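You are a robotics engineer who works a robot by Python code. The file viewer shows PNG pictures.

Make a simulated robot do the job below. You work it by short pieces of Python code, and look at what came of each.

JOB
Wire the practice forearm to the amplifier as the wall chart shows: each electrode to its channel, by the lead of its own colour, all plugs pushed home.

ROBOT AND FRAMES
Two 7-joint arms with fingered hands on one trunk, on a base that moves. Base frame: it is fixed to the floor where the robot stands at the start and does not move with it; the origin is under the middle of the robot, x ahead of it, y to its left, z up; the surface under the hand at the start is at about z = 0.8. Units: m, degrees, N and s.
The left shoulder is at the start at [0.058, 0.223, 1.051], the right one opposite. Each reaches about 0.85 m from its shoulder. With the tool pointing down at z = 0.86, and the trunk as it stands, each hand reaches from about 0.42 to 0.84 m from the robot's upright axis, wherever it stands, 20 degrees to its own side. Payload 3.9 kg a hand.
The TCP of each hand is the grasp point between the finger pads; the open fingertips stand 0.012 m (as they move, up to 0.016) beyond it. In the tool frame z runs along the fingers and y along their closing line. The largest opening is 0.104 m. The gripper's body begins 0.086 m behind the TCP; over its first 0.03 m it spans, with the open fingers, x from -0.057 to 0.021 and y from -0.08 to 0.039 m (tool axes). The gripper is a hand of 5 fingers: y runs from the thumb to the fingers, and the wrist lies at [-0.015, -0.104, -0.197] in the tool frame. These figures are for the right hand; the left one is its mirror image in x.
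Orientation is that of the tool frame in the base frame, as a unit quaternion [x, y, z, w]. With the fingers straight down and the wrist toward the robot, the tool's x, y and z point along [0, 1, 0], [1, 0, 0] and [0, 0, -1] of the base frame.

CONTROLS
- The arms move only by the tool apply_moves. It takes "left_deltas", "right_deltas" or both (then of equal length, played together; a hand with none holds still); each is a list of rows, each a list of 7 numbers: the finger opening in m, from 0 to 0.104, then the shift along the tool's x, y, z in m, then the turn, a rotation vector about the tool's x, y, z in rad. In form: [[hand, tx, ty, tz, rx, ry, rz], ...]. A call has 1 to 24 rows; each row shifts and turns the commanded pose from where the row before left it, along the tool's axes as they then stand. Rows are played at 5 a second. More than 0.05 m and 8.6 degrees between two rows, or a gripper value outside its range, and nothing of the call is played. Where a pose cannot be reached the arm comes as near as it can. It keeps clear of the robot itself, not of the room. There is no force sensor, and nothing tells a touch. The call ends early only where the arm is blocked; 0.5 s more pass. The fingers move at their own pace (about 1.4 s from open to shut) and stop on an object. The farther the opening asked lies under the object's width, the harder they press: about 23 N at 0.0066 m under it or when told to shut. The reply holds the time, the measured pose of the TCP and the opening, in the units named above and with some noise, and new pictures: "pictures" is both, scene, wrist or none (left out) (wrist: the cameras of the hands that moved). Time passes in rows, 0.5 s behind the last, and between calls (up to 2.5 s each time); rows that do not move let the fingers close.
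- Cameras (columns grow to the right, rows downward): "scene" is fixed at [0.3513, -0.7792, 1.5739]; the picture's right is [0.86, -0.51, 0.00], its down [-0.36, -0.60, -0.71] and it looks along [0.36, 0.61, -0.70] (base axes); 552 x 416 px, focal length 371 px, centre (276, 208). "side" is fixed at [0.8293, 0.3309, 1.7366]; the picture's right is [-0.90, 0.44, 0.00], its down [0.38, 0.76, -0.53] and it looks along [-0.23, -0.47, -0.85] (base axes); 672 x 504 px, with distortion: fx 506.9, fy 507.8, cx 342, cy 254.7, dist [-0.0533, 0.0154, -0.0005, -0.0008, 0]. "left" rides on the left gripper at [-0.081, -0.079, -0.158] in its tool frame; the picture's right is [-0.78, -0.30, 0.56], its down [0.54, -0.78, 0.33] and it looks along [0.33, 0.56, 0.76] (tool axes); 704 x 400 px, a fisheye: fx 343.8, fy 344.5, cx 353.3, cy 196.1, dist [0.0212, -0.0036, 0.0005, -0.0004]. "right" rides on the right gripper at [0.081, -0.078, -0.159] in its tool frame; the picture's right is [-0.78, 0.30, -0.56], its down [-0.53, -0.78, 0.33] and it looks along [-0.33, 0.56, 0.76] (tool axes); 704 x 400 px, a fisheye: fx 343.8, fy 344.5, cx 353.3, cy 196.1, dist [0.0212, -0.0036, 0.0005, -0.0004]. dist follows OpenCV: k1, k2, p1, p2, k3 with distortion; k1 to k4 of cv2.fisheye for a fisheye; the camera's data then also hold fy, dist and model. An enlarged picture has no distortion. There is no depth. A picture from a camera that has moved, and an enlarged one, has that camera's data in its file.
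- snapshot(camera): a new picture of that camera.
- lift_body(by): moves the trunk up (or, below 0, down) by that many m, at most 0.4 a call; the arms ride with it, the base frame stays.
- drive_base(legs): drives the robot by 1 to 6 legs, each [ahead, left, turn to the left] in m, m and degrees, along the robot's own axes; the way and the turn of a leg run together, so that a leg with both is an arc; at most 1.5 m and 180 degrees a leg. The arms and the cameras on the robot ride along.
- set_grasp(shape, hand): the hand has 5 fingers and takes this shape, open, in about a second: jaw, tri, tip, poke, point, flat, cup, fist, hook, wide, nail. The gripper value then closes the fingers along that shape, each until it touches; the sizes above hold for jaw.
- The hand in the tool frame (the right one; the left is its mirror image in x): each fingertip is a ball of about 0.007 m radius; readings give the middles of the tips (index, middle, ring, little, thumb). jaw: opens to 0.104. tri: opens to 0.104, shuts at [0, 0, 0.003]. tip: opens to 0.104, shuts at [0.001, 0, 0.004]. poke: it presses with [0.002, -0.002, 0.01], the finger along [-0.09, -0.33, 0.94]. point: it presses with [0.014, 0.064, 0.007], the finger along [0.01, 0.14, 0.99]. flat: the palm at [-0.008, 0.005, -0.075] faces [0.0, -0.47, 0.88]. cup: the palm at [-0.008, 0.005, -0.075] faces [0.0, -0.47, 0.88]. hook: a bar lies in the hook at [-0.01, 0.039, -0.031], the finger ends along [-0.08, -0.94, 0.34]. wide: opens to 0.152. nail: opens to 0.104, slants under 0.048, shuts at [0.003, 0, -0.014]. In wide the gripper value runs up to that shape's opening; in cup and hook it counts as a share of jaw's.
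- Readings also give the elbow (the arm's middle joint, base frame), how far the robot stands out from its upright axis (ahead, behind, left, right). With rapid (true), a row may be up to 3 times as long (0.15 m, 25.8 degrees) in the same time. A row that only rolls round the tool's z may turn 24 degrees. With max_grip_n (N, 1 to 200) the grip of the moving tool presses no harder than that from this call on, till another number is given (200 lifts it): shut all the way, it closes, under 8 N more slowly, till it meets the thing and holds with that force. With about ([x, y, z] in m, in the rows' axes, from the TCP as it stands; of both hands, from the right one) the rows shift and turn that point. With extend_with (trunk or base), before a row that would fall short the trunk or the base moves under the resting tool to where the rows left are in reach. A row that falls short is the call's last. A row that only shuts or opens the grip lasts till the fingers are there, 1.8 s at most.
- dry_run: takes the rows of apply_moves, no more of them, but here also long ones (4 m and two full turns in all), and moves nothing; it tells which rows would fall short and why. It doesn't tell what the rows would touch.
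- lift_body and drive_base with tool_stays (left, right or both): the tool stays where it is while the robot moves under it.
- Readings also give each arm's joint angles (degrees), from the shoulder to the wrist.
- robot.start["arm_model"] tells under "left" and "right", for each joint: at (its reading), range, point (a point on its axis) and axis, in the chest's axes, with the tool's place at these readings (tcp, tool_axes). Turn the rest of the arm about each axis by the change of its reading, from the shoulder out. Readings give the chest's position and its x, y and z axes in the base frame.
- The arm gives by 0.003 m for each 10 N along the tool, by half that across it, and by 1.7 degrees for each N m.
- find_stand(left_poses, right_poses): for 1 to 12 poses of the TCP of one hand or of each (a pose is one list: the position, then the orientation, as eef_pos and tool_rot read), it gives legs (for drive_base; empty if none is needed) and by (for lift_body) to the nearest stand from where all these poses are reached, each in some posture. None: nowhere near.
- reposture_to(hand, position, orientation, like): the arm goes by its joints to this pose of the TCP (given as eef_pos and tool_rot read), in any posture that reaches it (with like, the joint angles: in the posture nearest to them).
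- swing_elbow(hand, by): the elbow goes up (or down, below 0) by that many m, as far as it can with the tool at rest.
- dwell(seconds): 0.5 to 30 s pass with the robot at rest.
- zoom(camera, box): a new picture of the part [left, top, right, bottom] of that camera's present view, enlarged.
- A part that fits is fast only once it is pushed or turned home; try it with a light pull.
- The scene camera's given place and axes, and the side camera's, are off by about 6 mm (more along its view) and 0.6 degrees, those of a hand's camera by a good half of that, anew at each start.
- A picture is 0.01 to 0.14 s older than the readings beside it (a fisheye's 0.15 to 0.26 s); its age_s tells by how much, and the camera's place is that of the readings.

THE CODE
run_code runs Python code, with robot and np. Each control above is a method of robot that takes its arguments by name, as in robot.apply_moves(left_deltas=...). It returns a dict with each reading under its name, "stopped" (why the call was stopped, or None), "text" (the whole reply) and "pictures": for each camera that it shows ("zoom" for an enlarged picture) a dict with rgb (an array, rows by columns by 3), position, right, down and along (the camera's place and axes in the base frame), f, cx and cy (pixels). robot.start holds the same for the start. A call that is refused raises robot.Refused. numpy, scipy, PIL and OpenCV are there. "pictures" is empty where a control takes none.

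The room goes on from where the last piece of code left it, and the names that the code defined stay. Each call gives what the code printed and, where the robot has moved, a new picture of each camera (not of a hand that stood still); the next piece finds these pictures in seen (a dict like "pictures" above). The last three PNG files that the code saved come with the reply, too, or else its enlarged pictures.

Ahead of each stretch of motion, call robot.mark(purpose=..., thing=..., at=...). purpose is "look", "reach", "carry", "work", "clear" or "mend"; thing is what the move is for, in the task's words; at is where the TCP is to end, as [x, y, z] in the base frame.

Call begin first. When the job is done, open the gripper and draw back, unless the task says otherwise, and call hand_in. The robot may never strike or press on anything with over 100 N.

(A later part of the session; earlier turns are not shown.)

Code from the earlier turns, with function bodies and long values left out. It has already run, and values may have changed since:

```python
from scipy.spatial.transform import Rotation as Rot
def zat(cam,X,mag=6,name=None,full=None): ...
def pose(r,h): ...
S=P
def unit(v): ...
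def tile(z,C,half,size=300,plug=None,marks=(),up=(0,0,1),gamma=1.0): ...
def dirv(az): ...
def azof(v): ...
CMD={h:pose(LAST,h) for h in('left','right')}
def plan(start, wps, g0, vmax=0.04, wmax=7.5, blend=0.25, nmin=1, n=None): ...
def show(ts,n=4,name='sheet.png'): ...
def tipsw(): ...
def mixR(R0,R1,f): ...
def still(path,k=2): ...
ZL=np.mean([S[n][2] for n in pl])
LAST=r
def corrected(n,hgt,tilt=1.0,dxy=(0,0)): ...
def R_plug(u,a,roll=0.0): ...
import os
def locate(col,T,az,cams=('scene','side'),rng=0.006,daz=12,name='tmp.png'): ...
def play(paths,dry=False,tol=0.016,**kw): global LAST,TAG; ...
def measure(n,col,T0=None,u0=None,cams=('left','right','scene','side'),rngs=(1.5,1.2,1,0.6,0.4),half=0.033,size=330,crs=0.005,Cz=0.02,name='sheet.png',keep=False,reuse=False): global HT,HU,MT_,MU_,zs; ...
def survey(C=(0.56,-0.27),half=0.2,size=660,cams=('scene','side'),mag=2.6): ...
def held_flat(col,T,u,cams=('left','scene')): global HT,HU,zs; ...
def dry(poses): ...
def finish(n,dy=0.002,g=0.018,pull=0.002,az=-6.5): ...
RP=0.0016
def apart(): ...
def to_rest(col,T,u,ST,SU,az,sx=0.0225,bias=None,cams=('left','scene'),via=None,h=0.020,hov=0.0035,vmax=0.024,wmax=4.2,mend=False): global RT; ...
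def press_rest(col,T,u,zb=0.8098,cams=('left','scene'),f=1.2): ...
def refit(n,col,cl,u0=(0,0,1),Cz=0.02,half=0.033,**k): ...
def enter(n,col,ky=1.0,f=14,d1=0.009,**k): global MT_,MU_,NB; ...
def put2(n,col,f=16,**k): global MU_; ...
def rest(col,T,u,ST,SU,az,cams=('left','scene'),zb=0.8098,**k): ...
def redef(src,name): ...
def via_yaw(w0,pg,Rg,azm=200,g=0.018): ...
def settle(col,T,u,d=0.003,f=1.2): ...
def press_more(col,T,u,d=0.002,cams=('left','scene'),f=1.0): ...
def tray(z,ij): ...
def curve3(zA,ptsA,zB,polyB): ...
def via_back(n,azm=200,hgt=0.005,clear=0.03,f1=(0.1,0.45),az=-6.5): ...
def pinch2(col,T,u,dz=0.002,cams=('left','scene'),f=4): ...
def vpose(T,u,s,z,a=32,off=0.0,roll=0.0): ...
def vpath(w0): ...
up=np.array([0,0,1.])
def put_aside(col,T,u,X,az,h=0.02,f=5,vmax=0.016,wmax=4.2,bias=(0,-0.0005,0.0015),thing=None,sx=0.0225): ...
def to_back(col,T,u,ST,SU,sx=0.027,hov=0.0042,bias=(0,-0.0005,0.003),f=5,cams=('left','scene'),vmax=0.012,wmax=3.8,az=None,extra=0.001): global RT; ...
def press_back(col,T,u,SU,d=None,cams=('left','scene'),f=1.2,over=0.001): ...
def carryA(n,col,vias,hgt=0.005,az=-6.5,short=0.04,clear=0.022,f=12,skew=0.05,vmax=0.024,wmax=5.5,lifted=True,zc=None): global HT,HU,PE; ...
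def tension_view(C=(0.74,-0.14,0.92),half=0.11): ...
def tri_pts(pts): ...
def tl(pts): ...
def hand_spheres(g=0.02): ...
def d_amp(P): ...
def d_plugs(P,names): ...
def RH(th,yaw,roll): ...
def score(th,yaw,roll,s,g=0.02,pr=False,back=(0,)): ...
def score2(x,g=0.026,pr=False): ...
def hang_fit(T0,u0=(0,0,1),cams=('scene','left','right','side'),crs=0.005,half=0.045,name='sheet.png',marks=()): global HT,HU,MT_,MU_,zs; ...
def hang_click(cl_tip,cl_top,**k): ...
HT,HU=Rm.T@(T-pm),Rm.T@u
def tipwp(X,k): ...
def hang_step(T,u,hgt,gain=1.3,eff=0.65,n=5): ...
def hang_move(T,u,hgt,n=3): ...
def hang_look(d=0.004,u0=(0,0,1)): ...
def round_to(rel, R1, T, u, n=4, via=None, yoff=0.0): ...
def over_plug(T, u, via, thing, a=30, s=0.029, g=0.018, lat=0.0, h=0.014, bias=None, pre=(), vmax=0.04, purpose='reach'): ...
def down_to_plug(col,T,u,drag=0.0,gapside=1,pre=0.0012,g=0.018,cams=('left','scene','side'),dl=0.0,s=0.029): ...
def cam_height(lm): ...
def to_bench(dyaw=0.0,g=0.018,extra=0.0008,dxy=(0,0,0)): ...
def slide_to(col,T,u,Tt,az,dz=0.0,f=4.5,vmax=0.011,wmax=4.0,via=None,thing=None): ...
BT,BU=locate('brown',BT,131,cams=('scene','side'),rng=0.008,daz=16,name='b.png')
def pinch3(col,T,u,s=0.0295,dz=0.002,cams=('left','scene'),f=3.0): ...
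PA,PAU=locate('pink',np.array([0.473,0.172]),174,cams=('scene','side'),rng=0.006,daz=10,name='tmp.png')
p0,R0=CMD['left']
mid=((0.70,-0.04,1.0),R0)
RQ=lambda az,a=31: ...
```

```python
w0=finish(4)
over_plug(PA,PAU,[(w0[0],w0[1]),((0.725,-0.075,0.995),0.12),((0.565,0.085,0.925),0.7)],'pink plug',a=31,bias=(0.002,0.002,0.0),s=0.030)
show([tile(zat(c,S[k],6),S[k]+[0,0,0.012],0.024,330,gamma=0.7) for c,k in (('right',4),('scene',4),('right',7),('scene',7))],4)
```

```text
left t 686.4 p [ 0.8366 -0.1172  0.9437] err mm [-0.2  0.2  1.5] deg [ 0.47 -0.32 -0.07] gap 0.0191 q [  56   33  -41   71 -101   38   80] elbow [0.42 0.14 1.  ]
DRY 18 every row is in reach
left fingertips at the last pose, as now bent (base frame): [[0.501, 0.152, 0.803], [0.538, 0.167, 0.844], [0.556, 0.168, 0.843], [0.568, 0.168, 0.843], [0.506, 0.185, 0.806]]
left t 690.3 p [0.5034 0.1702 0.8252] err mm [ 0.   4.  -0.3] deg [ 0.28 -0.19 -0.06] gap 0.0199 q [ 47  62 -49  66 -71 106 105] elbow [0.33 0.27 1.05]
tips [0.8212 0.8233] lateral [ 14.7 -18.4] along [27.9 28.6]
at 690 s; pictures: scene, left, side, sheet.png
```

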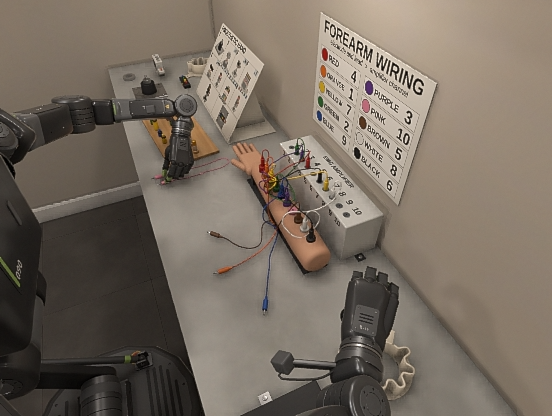

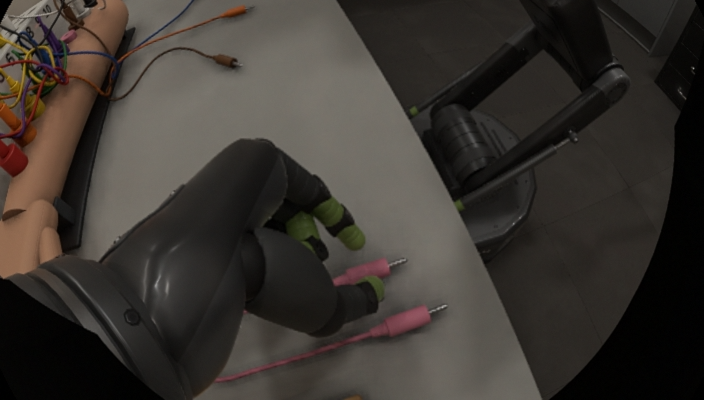

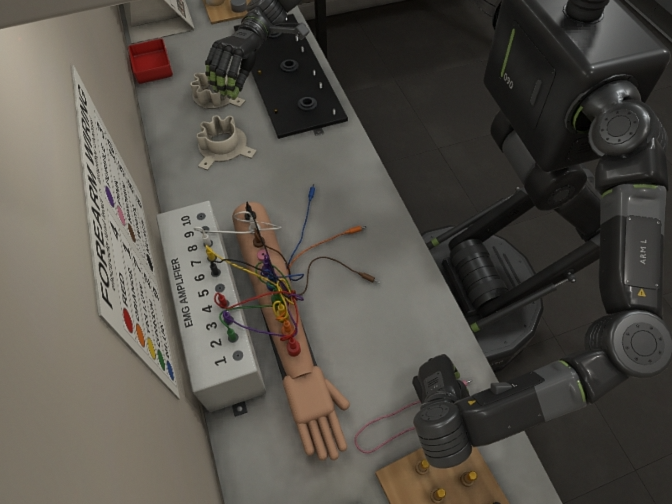

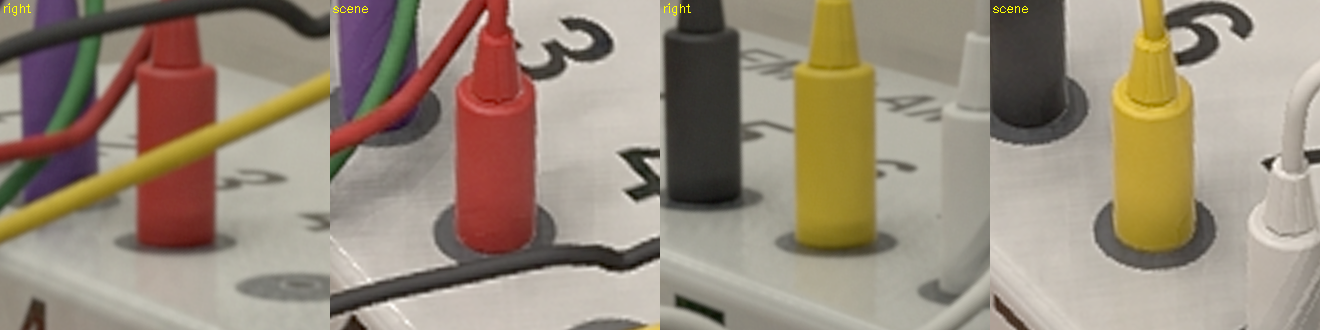

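```python
BT,BU=locate('brown',BT,126,cams=('scene','side'),rng=0.008,daz=16,name='b.png')
C=np.array([0.57,0.23,0.87]); t1=[tile(zat(c,C,4),C,0.09,440,gamma=0.7) for c in ('scene','right','side')]
C=S['pink']+[0,0,0.02]; t2=[tile(zat(c,C,5),C,0.065,440,gamma=0.7) for c in ('scene','right','side')]
show(t1+t2,3)
```

```text
lying brown tip [ 0.5295 -0.0898  0.8054] az 125.0 score 1.83 [[24, 6, 9, 5], [13, 8, 7, 3]] [0.0, 0.0]
at 690 s; pictures: b.png, sheet.png
```

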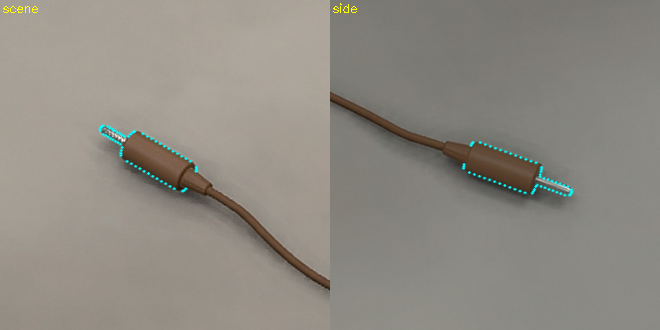

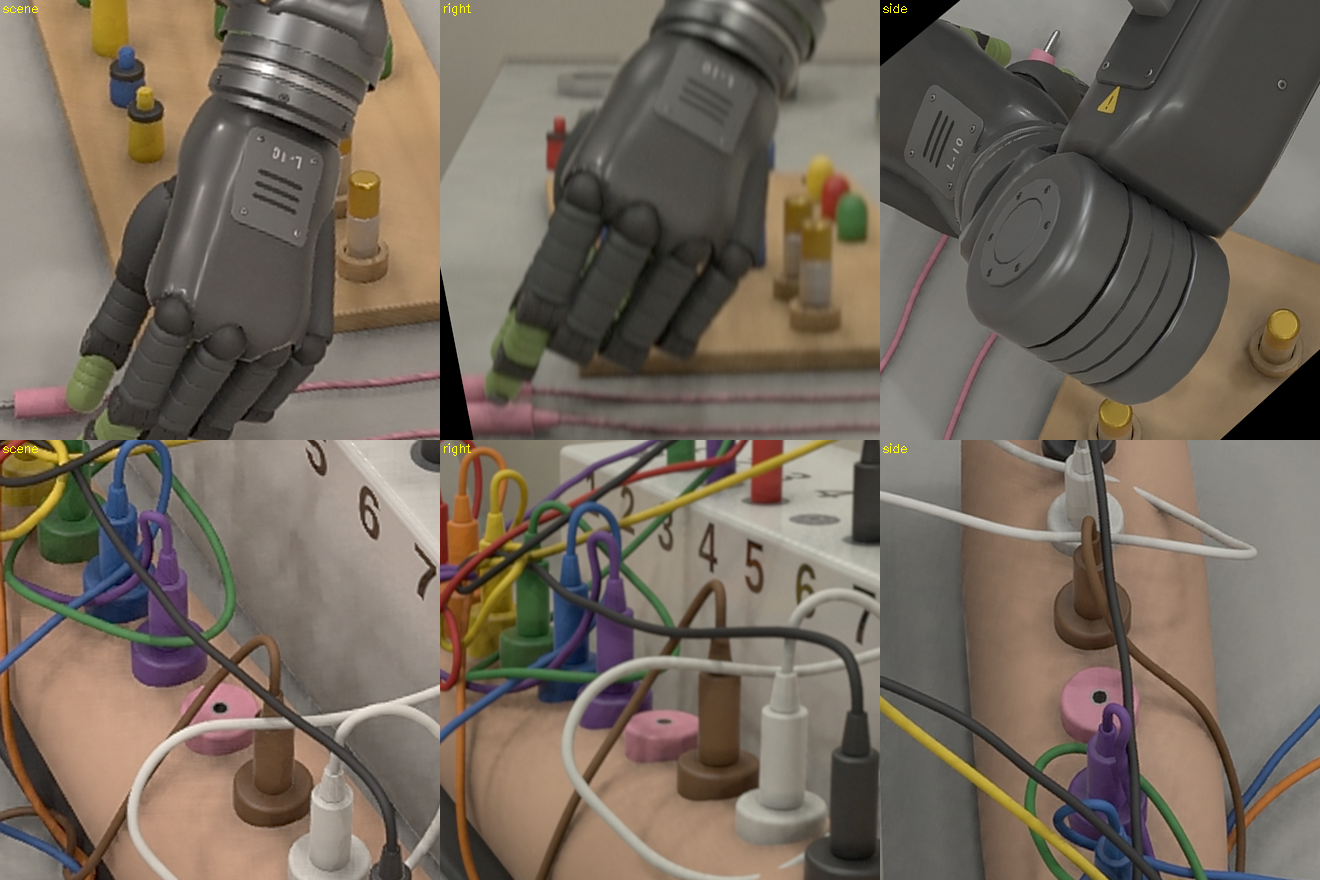

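```python
C=S['pink']+[0,0,0.02]; zz3=[zat(c,C,5) for c in ('scene','right','side')]; t2=[tile(z,C,0.065,440,gamma=0.7) for z in zz3]; show(t2,3)
print('black'); o=curve3(zz3[0],[(100,75),(150,140),(195,192),(250,241),(310,285)],zz3[2],[(222,15),(230,90),(243,170),(250,240),(252,310),(258,370),(268,435)])
print('brown'); o=curve3(zz3[0],[(245,210),(205,255),(170,305),(140,360)],zz3[2],[(210,85),(215,150),(250,207),(310,245),(345,300),(358,380)])
```

```text
black
[ 0.732 -0.145  0.92 ] 0.1
[ 0.728 -0.178  0.92 ] 0.0
[ 0.725 -0.208  0.924] 0.0
[ 0.723 -0.239  0.929] 0.1
[ 0.724 -0.267  0.935] 2.9
brown
[ 0.731 -0.225  0.927] 0.0
[ 0.722 -0.217  0.906] 0.1
[ 0.711 -0.215  0.891] 0.2
[ 0.7   -0.215  0.873] 0.2
at 690 s; pictures: sheet.png
```

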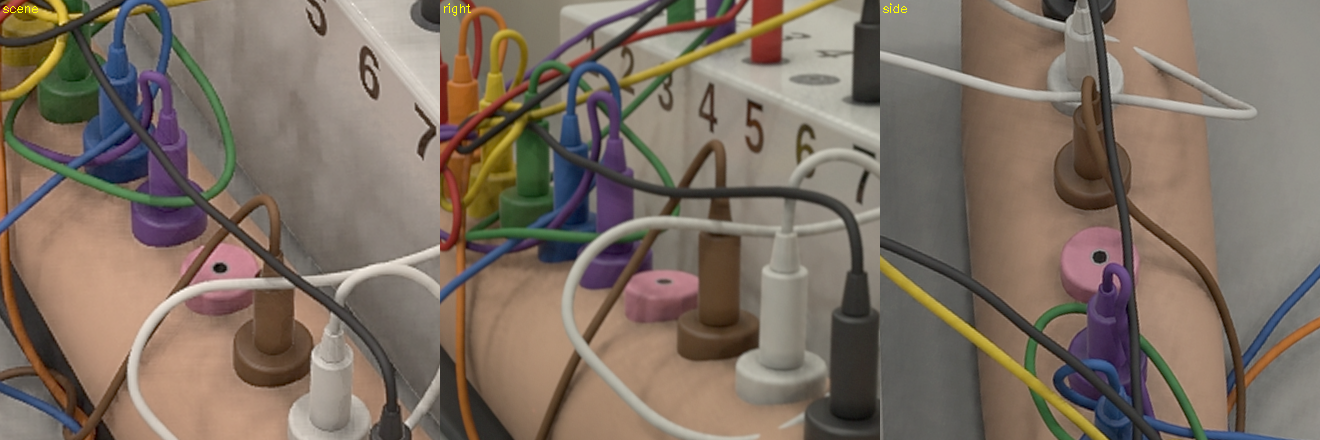

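```python
PA,PAU=down_to_plug('pink',PA,PAU,cams=('left','scene'),pre=0.0010,s=0.031)
os.rename('sheet.png','d.png')
def pinch4(col,T,u,s=0.0300,dz=0.003,cams=('left','scene'),f=3.5):
    p0,R0=CMD['left']; uh=unit(np.r_[u[:2],0]); ds=np.clip(s-((tipsw().mean(0)-T)@uh),-0.004,0.004); p=p0+uh*ds+[0,0.0003,-dz]
    play({'left':[(p+up*dz,R0,0.015),(p+up*dz*0.5,R0,0.009),(p+up*dz*0.3,R0,0.0),(p,R0,0.0),(p,R0,0.0),(p,R0,0.0)]},max_grip_n=f)
    print(LAST['left_fingertips'][0],LAST['left_fingertips'][4])
    return held_flat(col,T,u,cams)
PA,PAU=pinch4('pink',PA,PAU)
```

```text
left t 691.3 p [0.5082 0.1646 0.8124] err mm [2.3 0.6 1.8] deg [ 0.14 -0.18 -0.14] gap 0.0199 q [ 47  60 -50  63 -72 105 104] elbow [0.34 0.27 1.04]
[-0.0007, 0.0156, 0.0042] [0.0001, -0.0172, 0.0033] [0.8083 0.8105]
lying pink tip [0.4737 0.1739 0.8056] az 172.1 score 1.39 [[15, 11, 13, 1], [12, 4, 7, 1]] [0.2, 0.0]
lateral [ 21.  -11.8] along [33.1 33.3] 
left t 693.0 p [0.5052 0.1662 0.8111] err mm [2.4 1.4 3.5] deg [ 0.14 -0.29 -0.15] gap 0.0158 q [ 46  61 -50  64 -72 105 104] elbow [0.33 0.27 1.04]
[-0.0011, 0.0108, 0.003] [-0.0003, -0.0134, 0.0017]
[[17, 7, 13, 1], [9, 0, 7, 1]] T [0.4734 0.1718 0.8057] az 172.8 pinch at 30.1 off [ 1.4 -0.2  2.4] apart 24.2 z [0.8085 0.8105]
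at 693 s; pictures: scene, left, side, d.png, sheet.png
```

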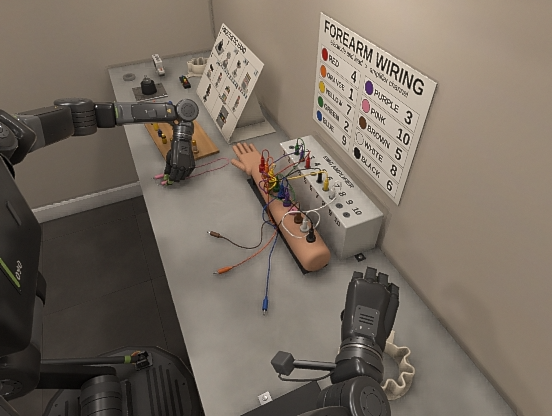

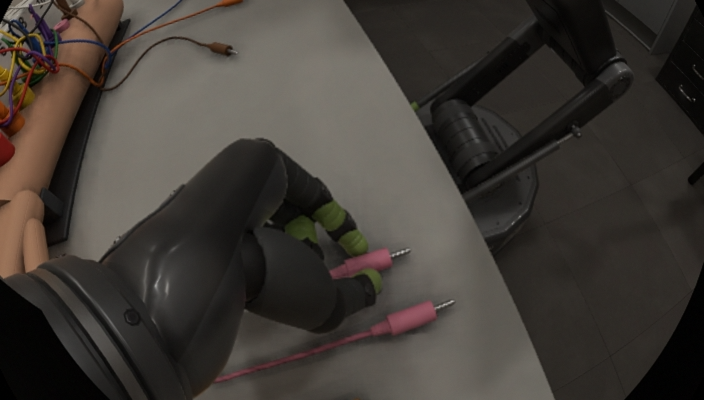

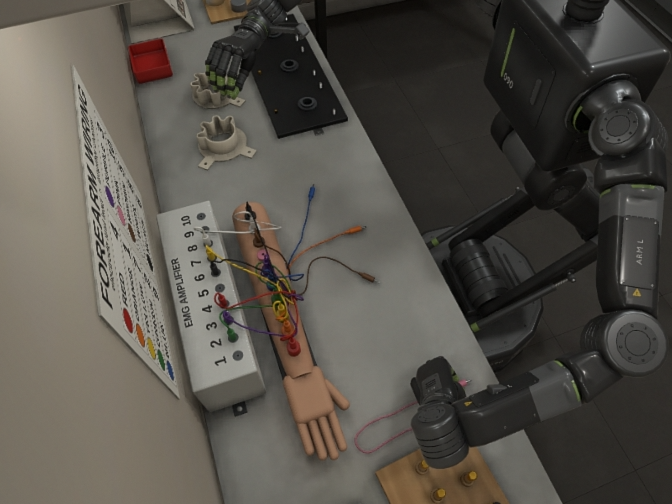

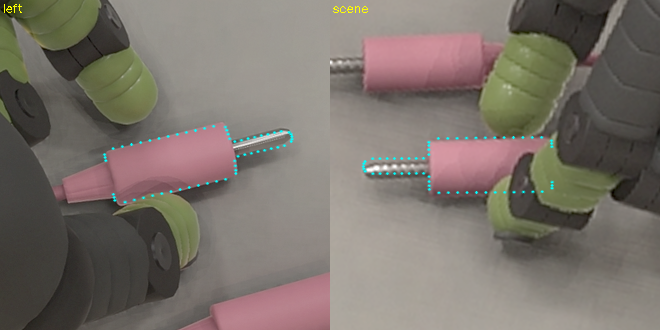

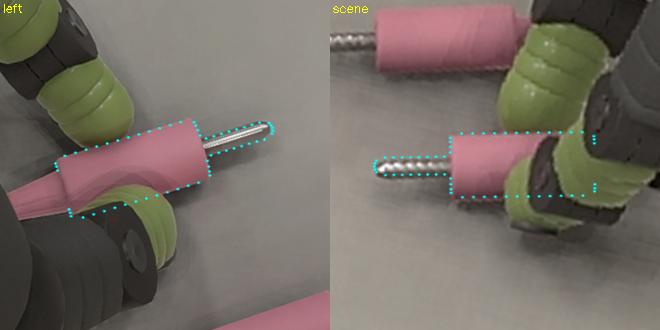

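```python
p0,R0=CMD['left']
play({'left':[(p0+up*0.0012,R0,0.0),(p0+up*0.0015,R0,0.0),(p0+up*0.0015,R0,0.0)]},max_grip_n=4.5)
print(LAST['left_fingertips'][0],LAST['left_fingertips'][4])
PA,PAU=held_flat('pink',PA,PAU)
```

```text
left t 694.0 p [0.5055 0.1666 0.8115] err mm [2.7 1.8 2.4] deg [ 0.14 -0.29 -0.15] gap 0.0123 q [ 46  61 -50  64 -72 105 104] elbow [0.33 0.27 1.04]
[-0.0021, 0.0094, 0.0026] [-0.0003, -0.012, 0.0025]
[[15, 8, 11, 3], [7, 10, 0, 3]] T [0.4741 0.172  0.8053] az 172.3 pinch at 29.9 off [ 1.6 -0.1  2.6] apart 21.5 z [0.8098 0.8102]
at 694 s; pictures: scene, left, side, sheet.png
```

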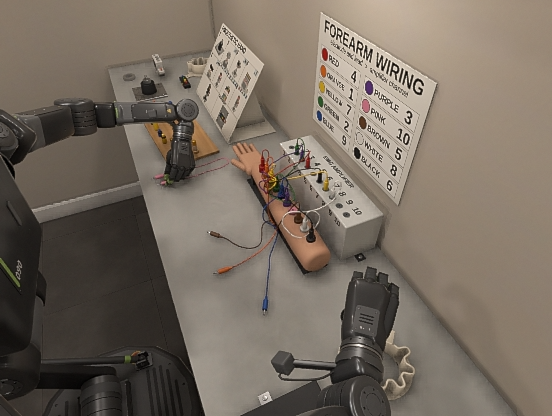

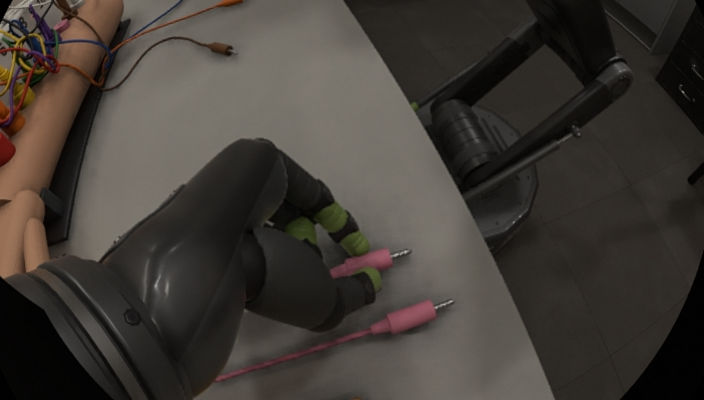

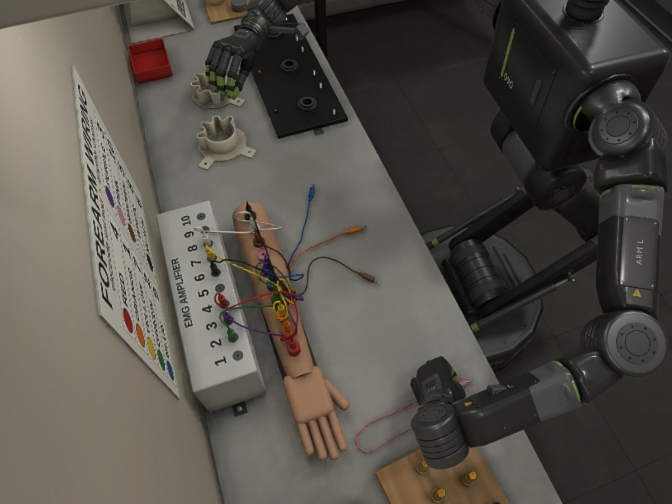

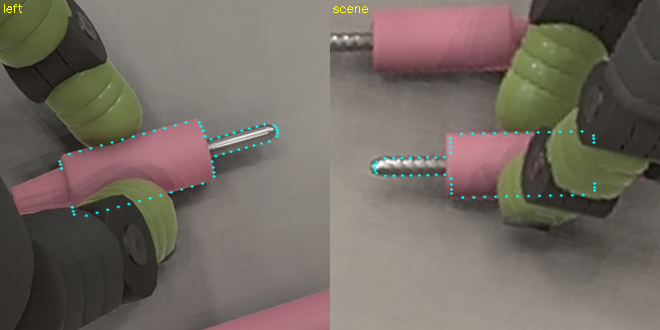

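```python
def skim(col,T,u,Pt,az,zc,f=3.5,vmax=0.034,wmax=5,land=0.003,via=(),thing=None):
    p0,R0=CMD['left']; D=Rot.from_rotvec([0,0,np.radians((az-azof(-u)+180)%360-180)]).as_matrix(); R1=D@R0
    p1=np.r_[Pt[:2],zc]; ps=np.r_[p0[:2],zc]
    path=[(ps,R0,0.0)]+plan((ps,R0),[(np.r_[v[:2],zc],mixR(R0,R1,k)) for v,k in via]+[(p1,R1)],0.0,vmax=vmax,wmax=wmax)+[(p1-up*land,R1,0.0)]
    if not dry([path[len(path)//2][:2],path[-1][:2]]): raise RuntimeError('reach')
    robot.mark(purpose='carry',thing=thing or '%s plug along the bench to its rest'%col,at=list(map(float,p1)))
    play({'left':path},max_grip_n=f); print(len(path),LAST['left_fingertips'][0],LAST['left_fingertips'][4])
    p,R=pose(LAST,'left'); return np.r_[(p+R@HT)[:2],ZL],unit(np.r_[(R@HU)[:2],0])
PA,PAU=skim('pink',PA,PAU,(0.520,-0.048),194,0.8122)
if apart()>0.018: PA,PAU=held_flat('pink',PA,PAU); os.rename('sheet.png','d.png')
survey(np.array([0.58,0.03,0.805]),0.2)
```

```text
every row is in reach

left t 696.3 p [ 0.5218 -0.0466  0.8118] err mm [1.8 1.4 2.6] deg [ 0.54 -0.43 -0.1 ] gap 0.012 q [ 44  52 -50  87 -74  77 146] elbow [0.35 0.23 1.01]
10 [-0.001, 0.0104, 0.0022] [-0.0006, -0.0134, 0.0033]
[[15, 10, 11, 1], [13, 0, 6, 2]] T [ 0.4903 -0.0525  0.8055] az 195.3 pinch at 30.1 off [2.  0.2 3.4] apart 23.8 z [0.8098 0.8101]
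at 696 s; pictures: scene, left, side, d.png, sheet.png
```

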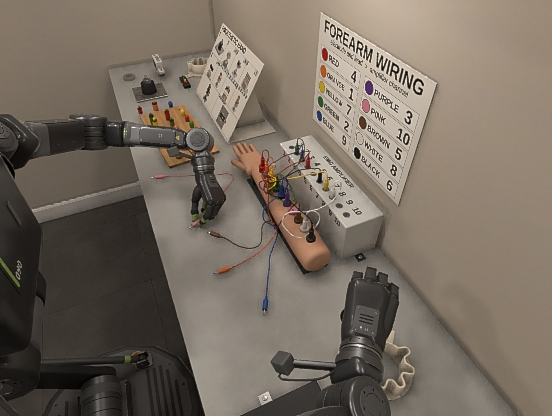

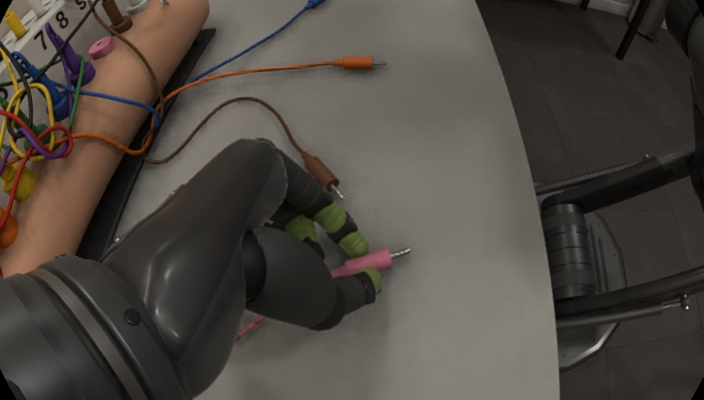

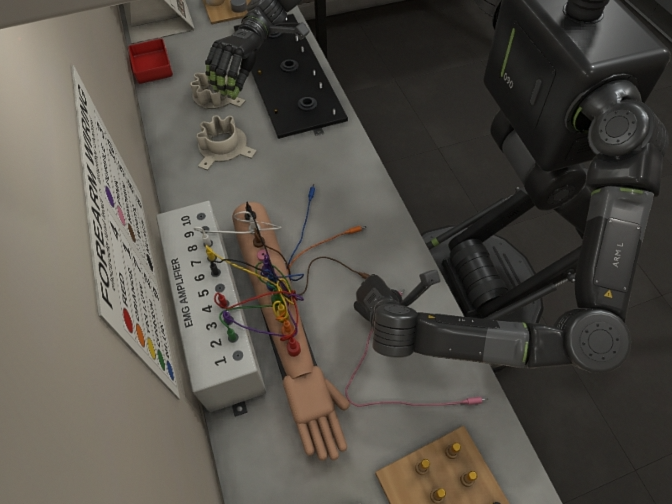

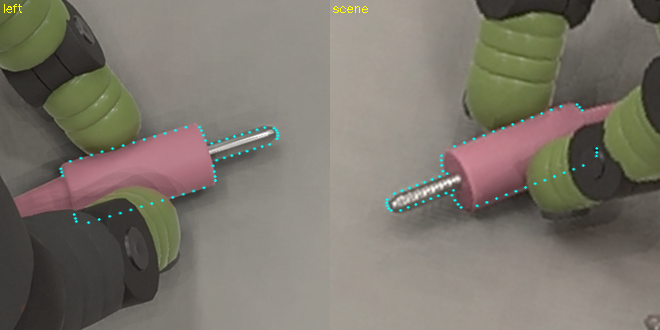

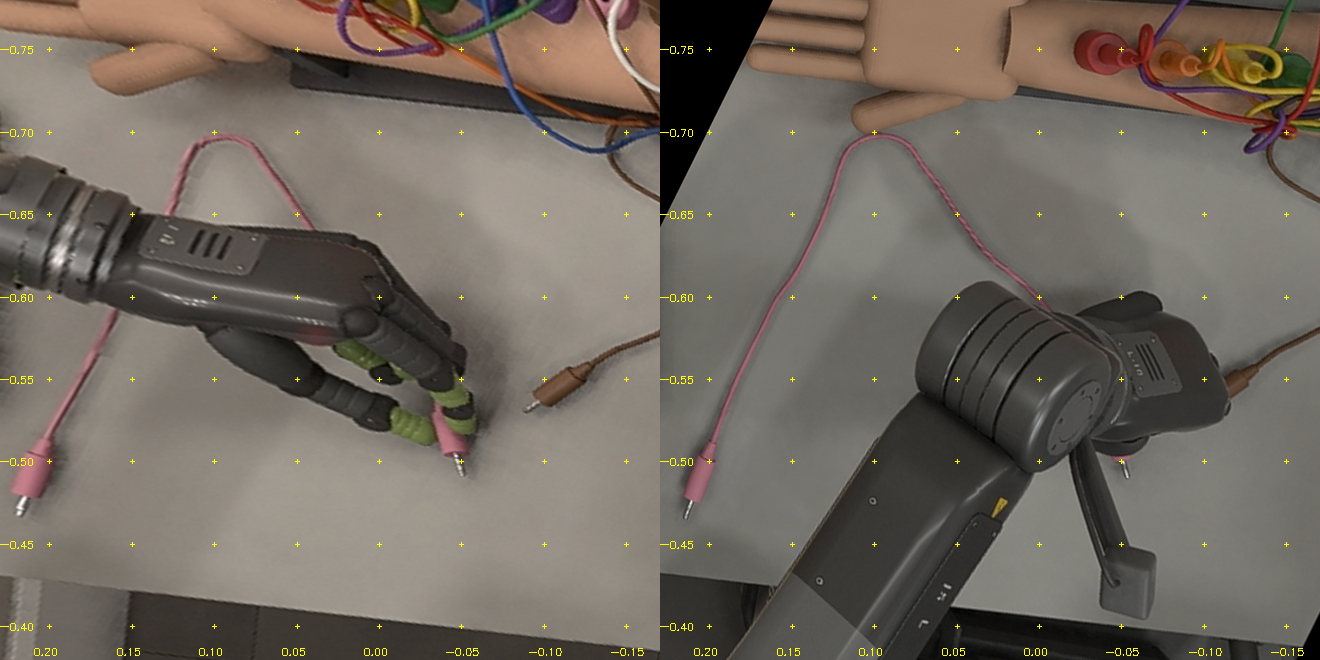

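```python
p0,R0=CMD['left']
PA,PAU=to_rest('pink',PA,PAU,BT,BU,196,sx=0.0225,h=0.021,vmax=0.017,wmax=5.5,f=4,bias=(0.001,0.002,-0.0003),pre=[(p0+up*0.0015,R0,0.0),(p0+up*0.0022,R0,0.0)])
```

```text
left t 698.7 p [ 0.5258 -0.1168  0.8202] err mm [1.1 0.9 0. ] deg [ 0.19 -0.36 -0.14] gap 0.0106 q [ 46  49 -54 101 -92  66 159] elbow [0.36 0.22 1.  ]
[[12, 8, 11, 5], [11, 14, 4, 4]] voff [0.9, 0.0]
in hand [-25.   -2.2  21.4] [ 0.866  0.03  -0.499] lean 29.9 pinch at 29.9 off [ 2.  -0.4  3.4] tips apart 21.6
relief off target [-0.2 -2.7  2.9] pitch 14.3 az 194.4
at 699 s; pictures: scene, left, side, sheet.png
```

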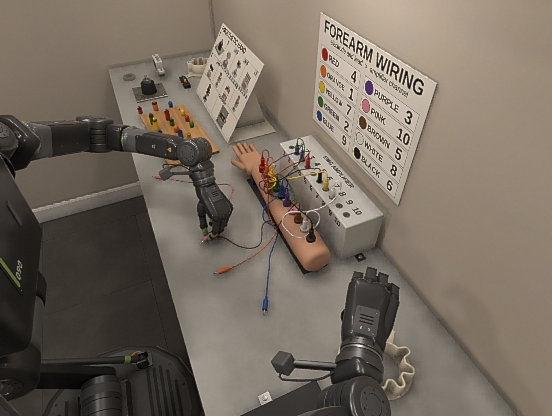

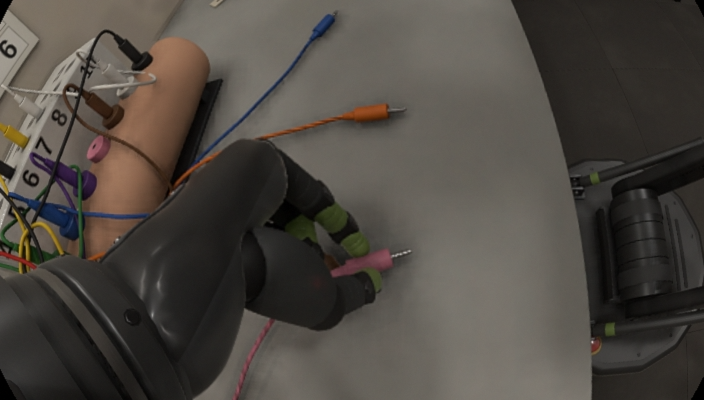

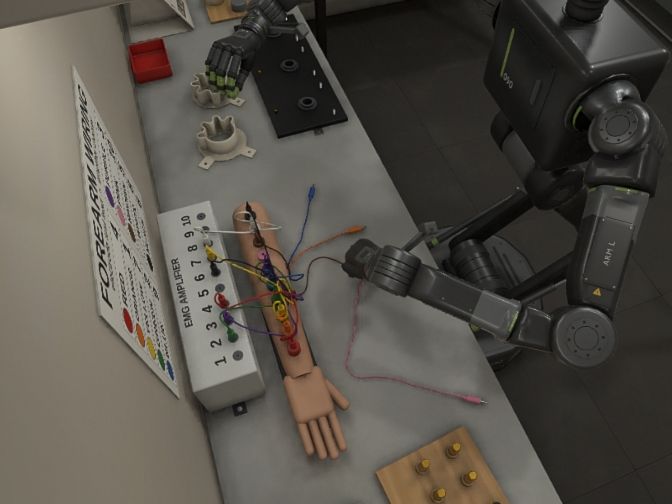

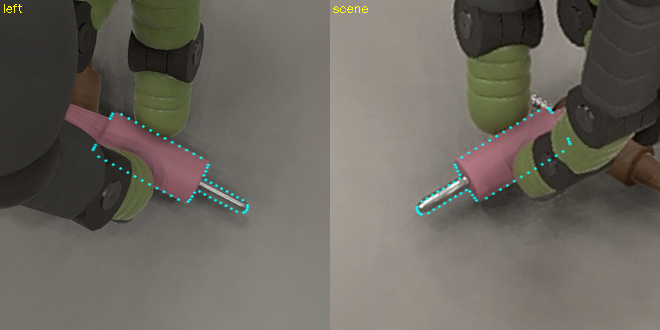

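```python
PA,PAU=press_rest('pink',PA,PAU,zb=0.8092)
```

```text
down 9.2
left t 700.1 p [ 0.5275 -0.1138  0.8122] err mm [2.7 2.  1.2] deg [-0.02 -0.5  -0.11] gap 0.0086 q [ 46  49 -54 100 -92  66 158] elbow [0.36 0.22 1.  ]
[-0.0006, 0.0102, 0.0044] [-0.0003, -0.0135, 0.0027] z [0.8076 0.8103]
[[16, 11, 11, 3], [15, 9, 7, 3]] voff [0.3, 0.0]
in hand [-26.9  -2.4  16.7] [ 0.89   0.015 -0.455] lean 27.1 pinch at 29.5 off [-0.1 -0.3 -0.3] tips apart 23.8
pitch 11.8, heights [6.3, 9.7, 12.8]
at 700 s; pictures: scene, left, side, sheet.png
```

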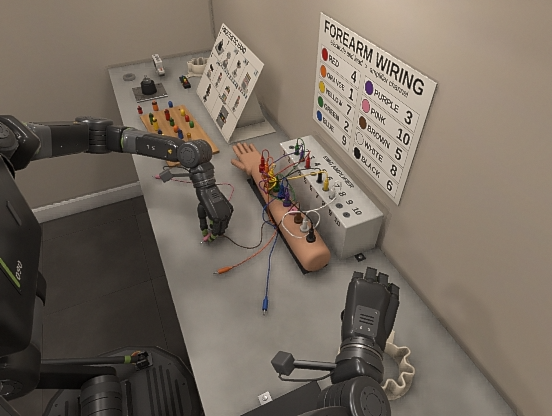

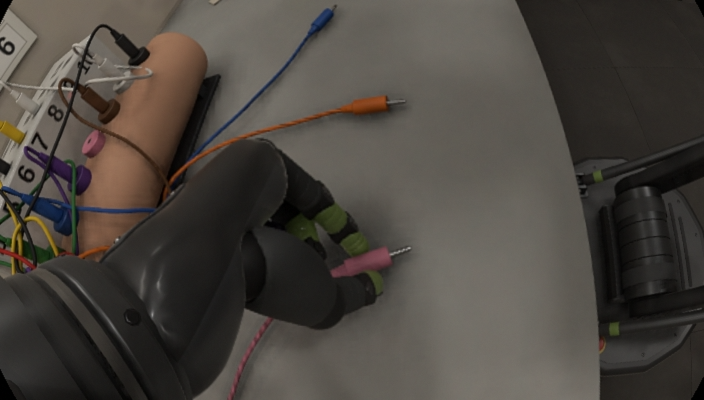

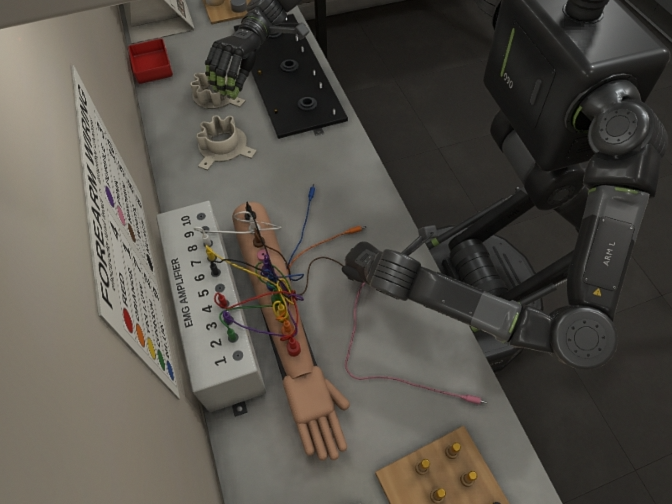

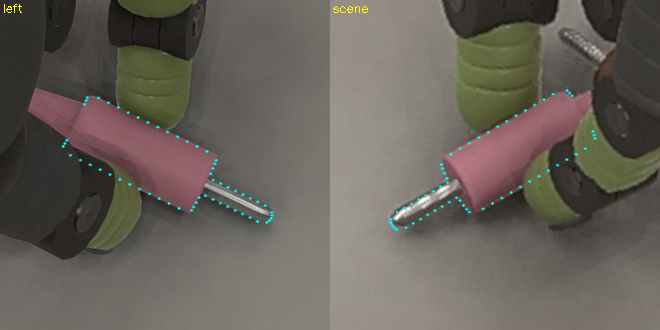

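```python
p0,R0=CMD['left']; fw_=dirv(-6.5)
front=S['pink']-fw_*0.06+[0,0,0.085]; m=p0+(front-p0)*0.4; m[2]=p0[2]+0.014+(front[2]-p0[2]-0.014)*0.62
carryA('pink','pink',[(m,0.47),(front,1.0)],hgt=0.03,short=-0.003,clear=0.017,lifted=False,vmax=0.028,wmax=6)
T,u=measure('pink','pink',crs=0.005,Cz=0.045,half=0.055)
```

```text
DRY 22 every row is in reach
left fingertips at the last pose, as now bent (base frame): [[0.731, -0.218, 0.918], [0.689, -0.198, 0.95], [0.69, -0.195, 0.968], [0.69, -0.193, 0.981], [0.734, -0.194, 0.918]]
left t 704.6 p [ 0.7328 -0.2073  0.9673] err mm [ 1.   2.3 -0.3] deg [ 0.18 -0.14 -0.11] gap 0.0077 q [  58   40  -59   99 -137   32  132] elbow [0.41 0.17 1.02]
20 [-0.0006, 0.0102, 0.0044] [0.0001, -0.0115, 0.0026]
L [-0.6 -0.4 -1.2] 0.77 0.48  | R [ 1.6 -0.6  1.1] 0.56 0.42  | 
inliers [[13, 16, 11, 3], [7, 15, 12, 5], [2, 4, 6, 2], [12, 0, 3, 1]] voff [0.09, 0.25, 0.04, 0.02]
in hand lean 24.6 skew 2.4 pinch at 30.3 out 1.6 | TIP-HOLE mm [ 2.46  1.68 45.4 ] tilt deg [2.2 0. ] tool-CMD [-1.3  2.   0. ]
at 705 s; pictures: scene, left, side, sheet.png
```

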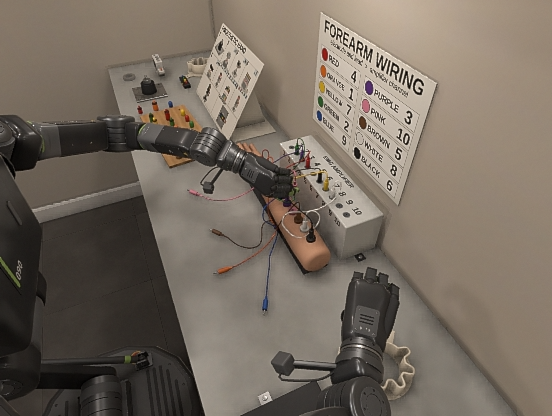

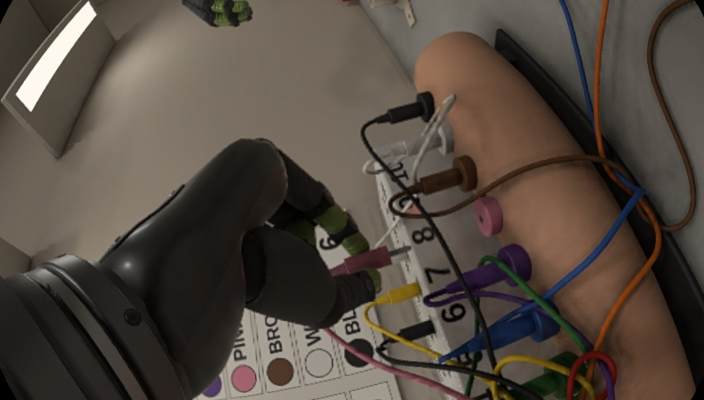

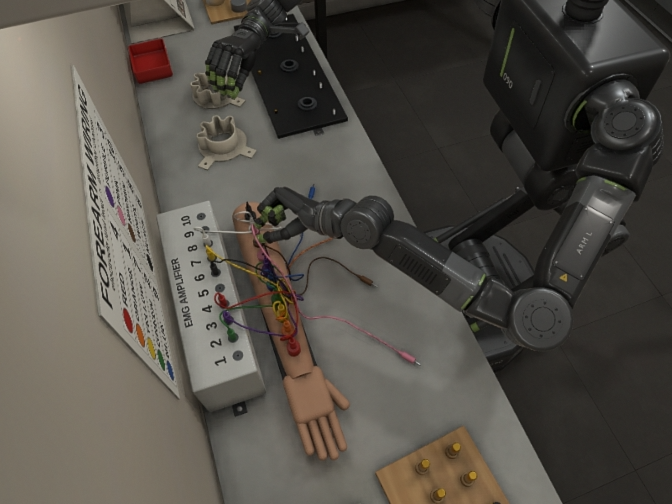

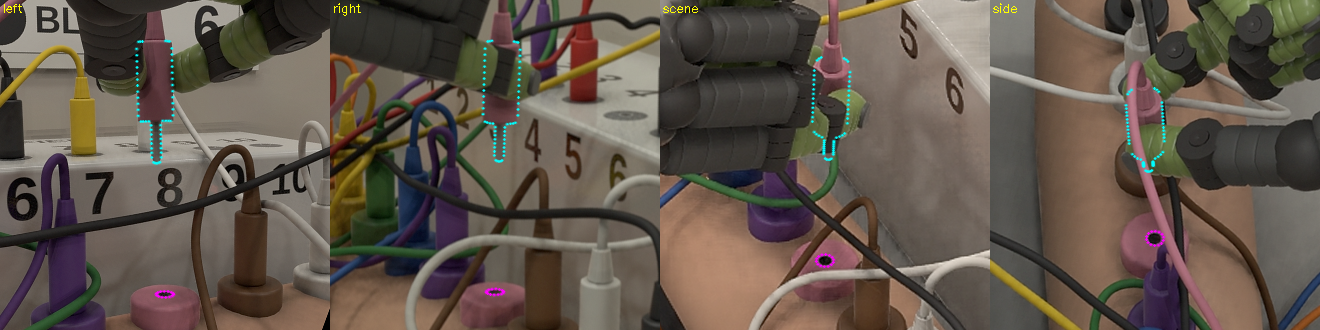

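```python
p0,R0=CMD['left']; p1,R1=corrected('pink',0.0035,tilt=1.0); pa=p1+[0.003,0.001,0.013]
play({'left':still(plan((p0,R0),[(pa,R1),(p1,R1)],0.0,vmax=0.009,wmax=5),1)},hold=True)
print(LAST['left_fingertips'][0],LAST['left_fingertips'][4])
T,u=measure('pink','pink',crs=0.003)
```

```text
left t 706.5 p [ 0.728  -0.2103  0.9263] err mm [-0.1  1.   0.7] deg [ 0.28 -0.16 -0.03] gap 0.0077 q [  52   38  -58   98 -145   28  133] elbow [0.4  0.16 0.99]
[-0.0006, 0.0102, 0.0044] [0.0001, -0.0115, 0.0026]
L [1.1 1.7 0.6] 0.38 0.38 NO | R [ 0.6 -0.1  0.7] 0.28 0.24  | 
inliers [[8, 16, 11, 0], [3, 9, 7, 4], [5, 4, 6, 3], [14, 1, 6, 0]] voff [0.12, 0.16, 0.05, 0.03]
in hand lean 25.7 skew 2.1 pinch at 30.4 out -0.1 | TIP-HOLE mm [0.49 0.11 2.99] tilt deg [-1.1  0.2] tool-CMD [ 0.2  1.2 -0.5]
at 707 s; pictures: scene, left, side, sheet.png
```

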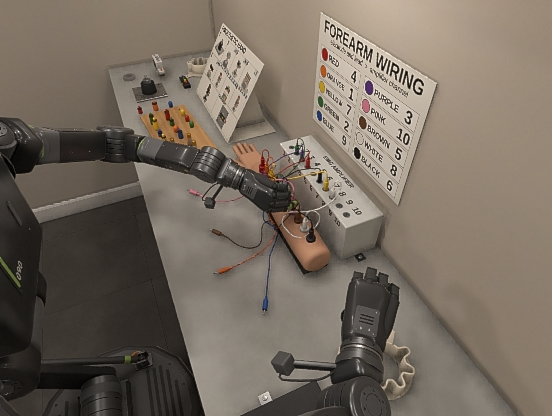

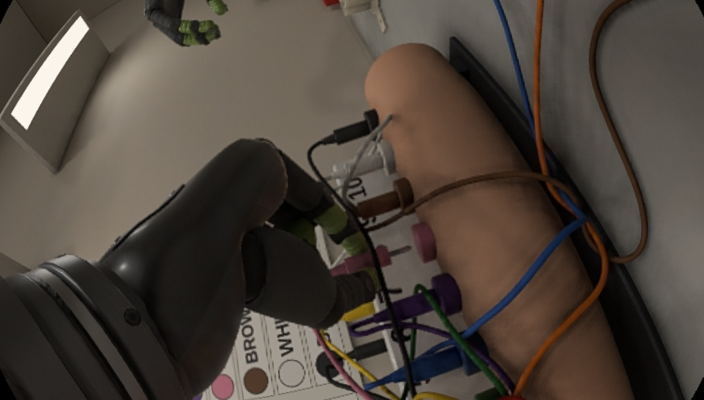

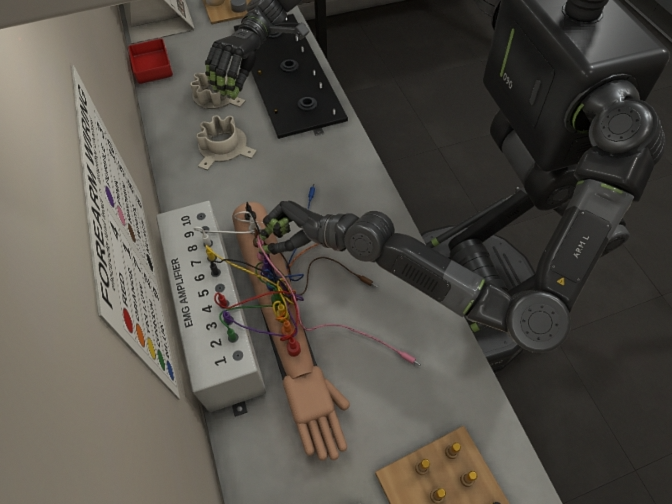

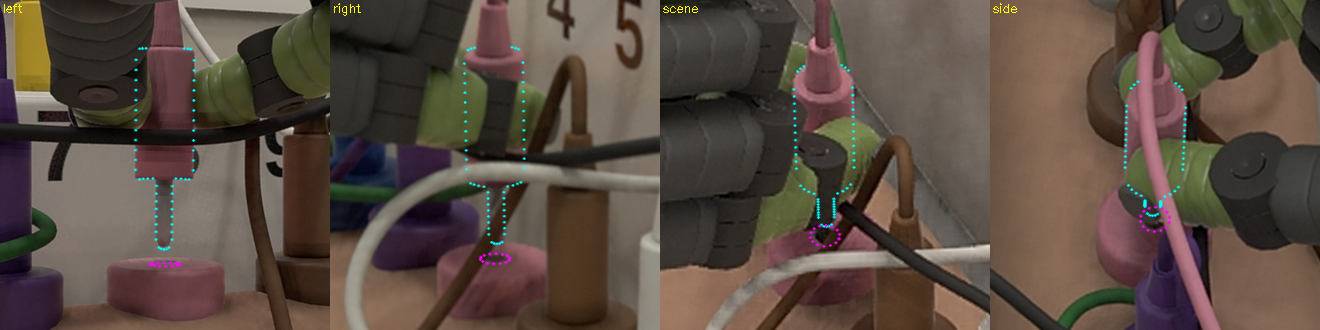

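```python
put2('pink','pink',f=16,defl=0.0105)
```

```text
left t 708.2 p [ 0.7281 -0.2095  0.9136] err mm [ 0.   0.8 -0.1] deg [ 0.09 -0.33 -0.1 ] gap 0.0043 q [  51   38  -58   97 -145   26  132] elbow [0.39 0.17 0.99]
[-0.0006  0.0102  0.0044] [ 0.0014 -0.01    0.0035] apart 20.3
L [ 0.8  2.  -3.4] 0.38 0.31 NO | R [-1.5  1.8  1.7] 0.12 0.10 NO | 
inliers [[9, 11, 11, 0], [6, 4, 2, 1], [6, 8, 6, 0], [6, 4, 5, 1]] voff [1.43, 0.17, 0.04, 0.03]
in hand lean 24.6 skew 8.2 pinch at 30.6 out 1.6 | TIP-HOLE mm [ 0.58  2.63 -7.83] tilt deg [ 0.  -5.7] tool-CMD [-0.5  1.7  0.9]
NOT pushed home
at 708 s; pictures: scene, left, side, in.png
```

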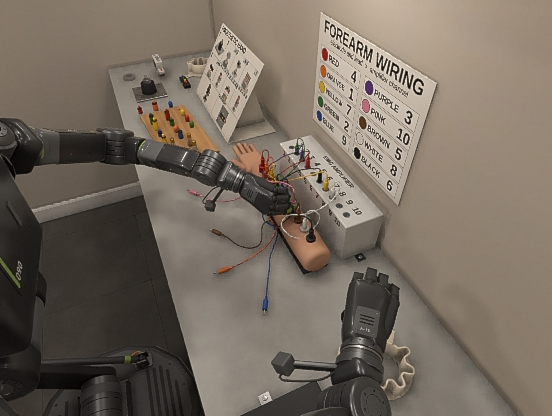

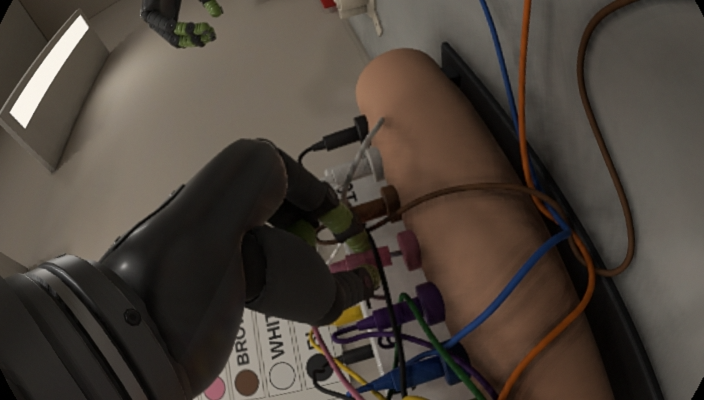

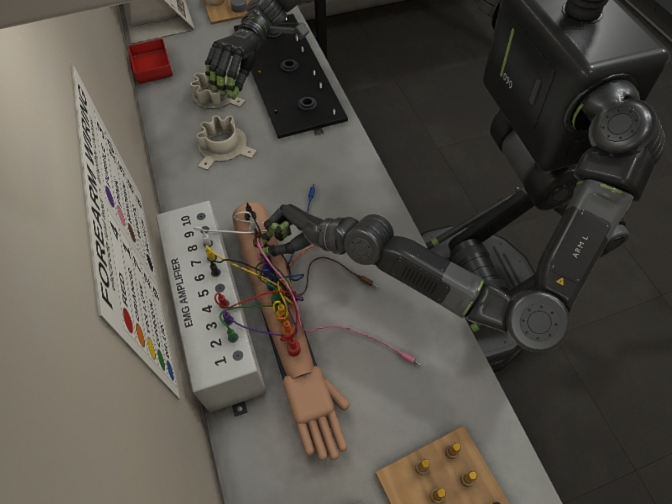

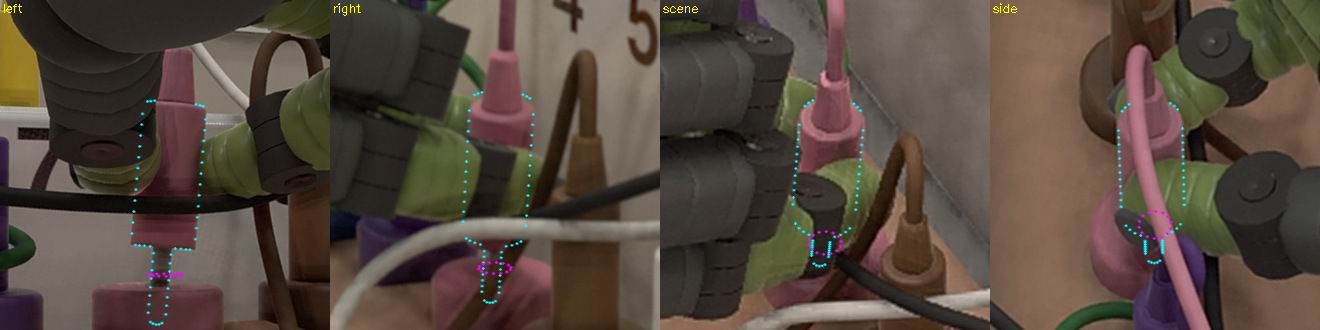

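```python
C=S['pink']+[0,0,0.012]
zq=[zat(c,C,6) for c in ('left','right','scene','side')]
show([tile(z,C,0.028,560,gamma=0.7) for z in zq],2)
print(np.array(LAST['left_fingertips'])[[0,4]],tipsw()-S['pink'])
```

```text
[[-0.0006  0.0102  0.0044]
 [ 0.0014 -0.01    0.0035]] [[-0.0014 -0.0102  0.0215]
 [ 0.001   0.01    0.0228]]
at 708 s; pictures: sheet.png
```

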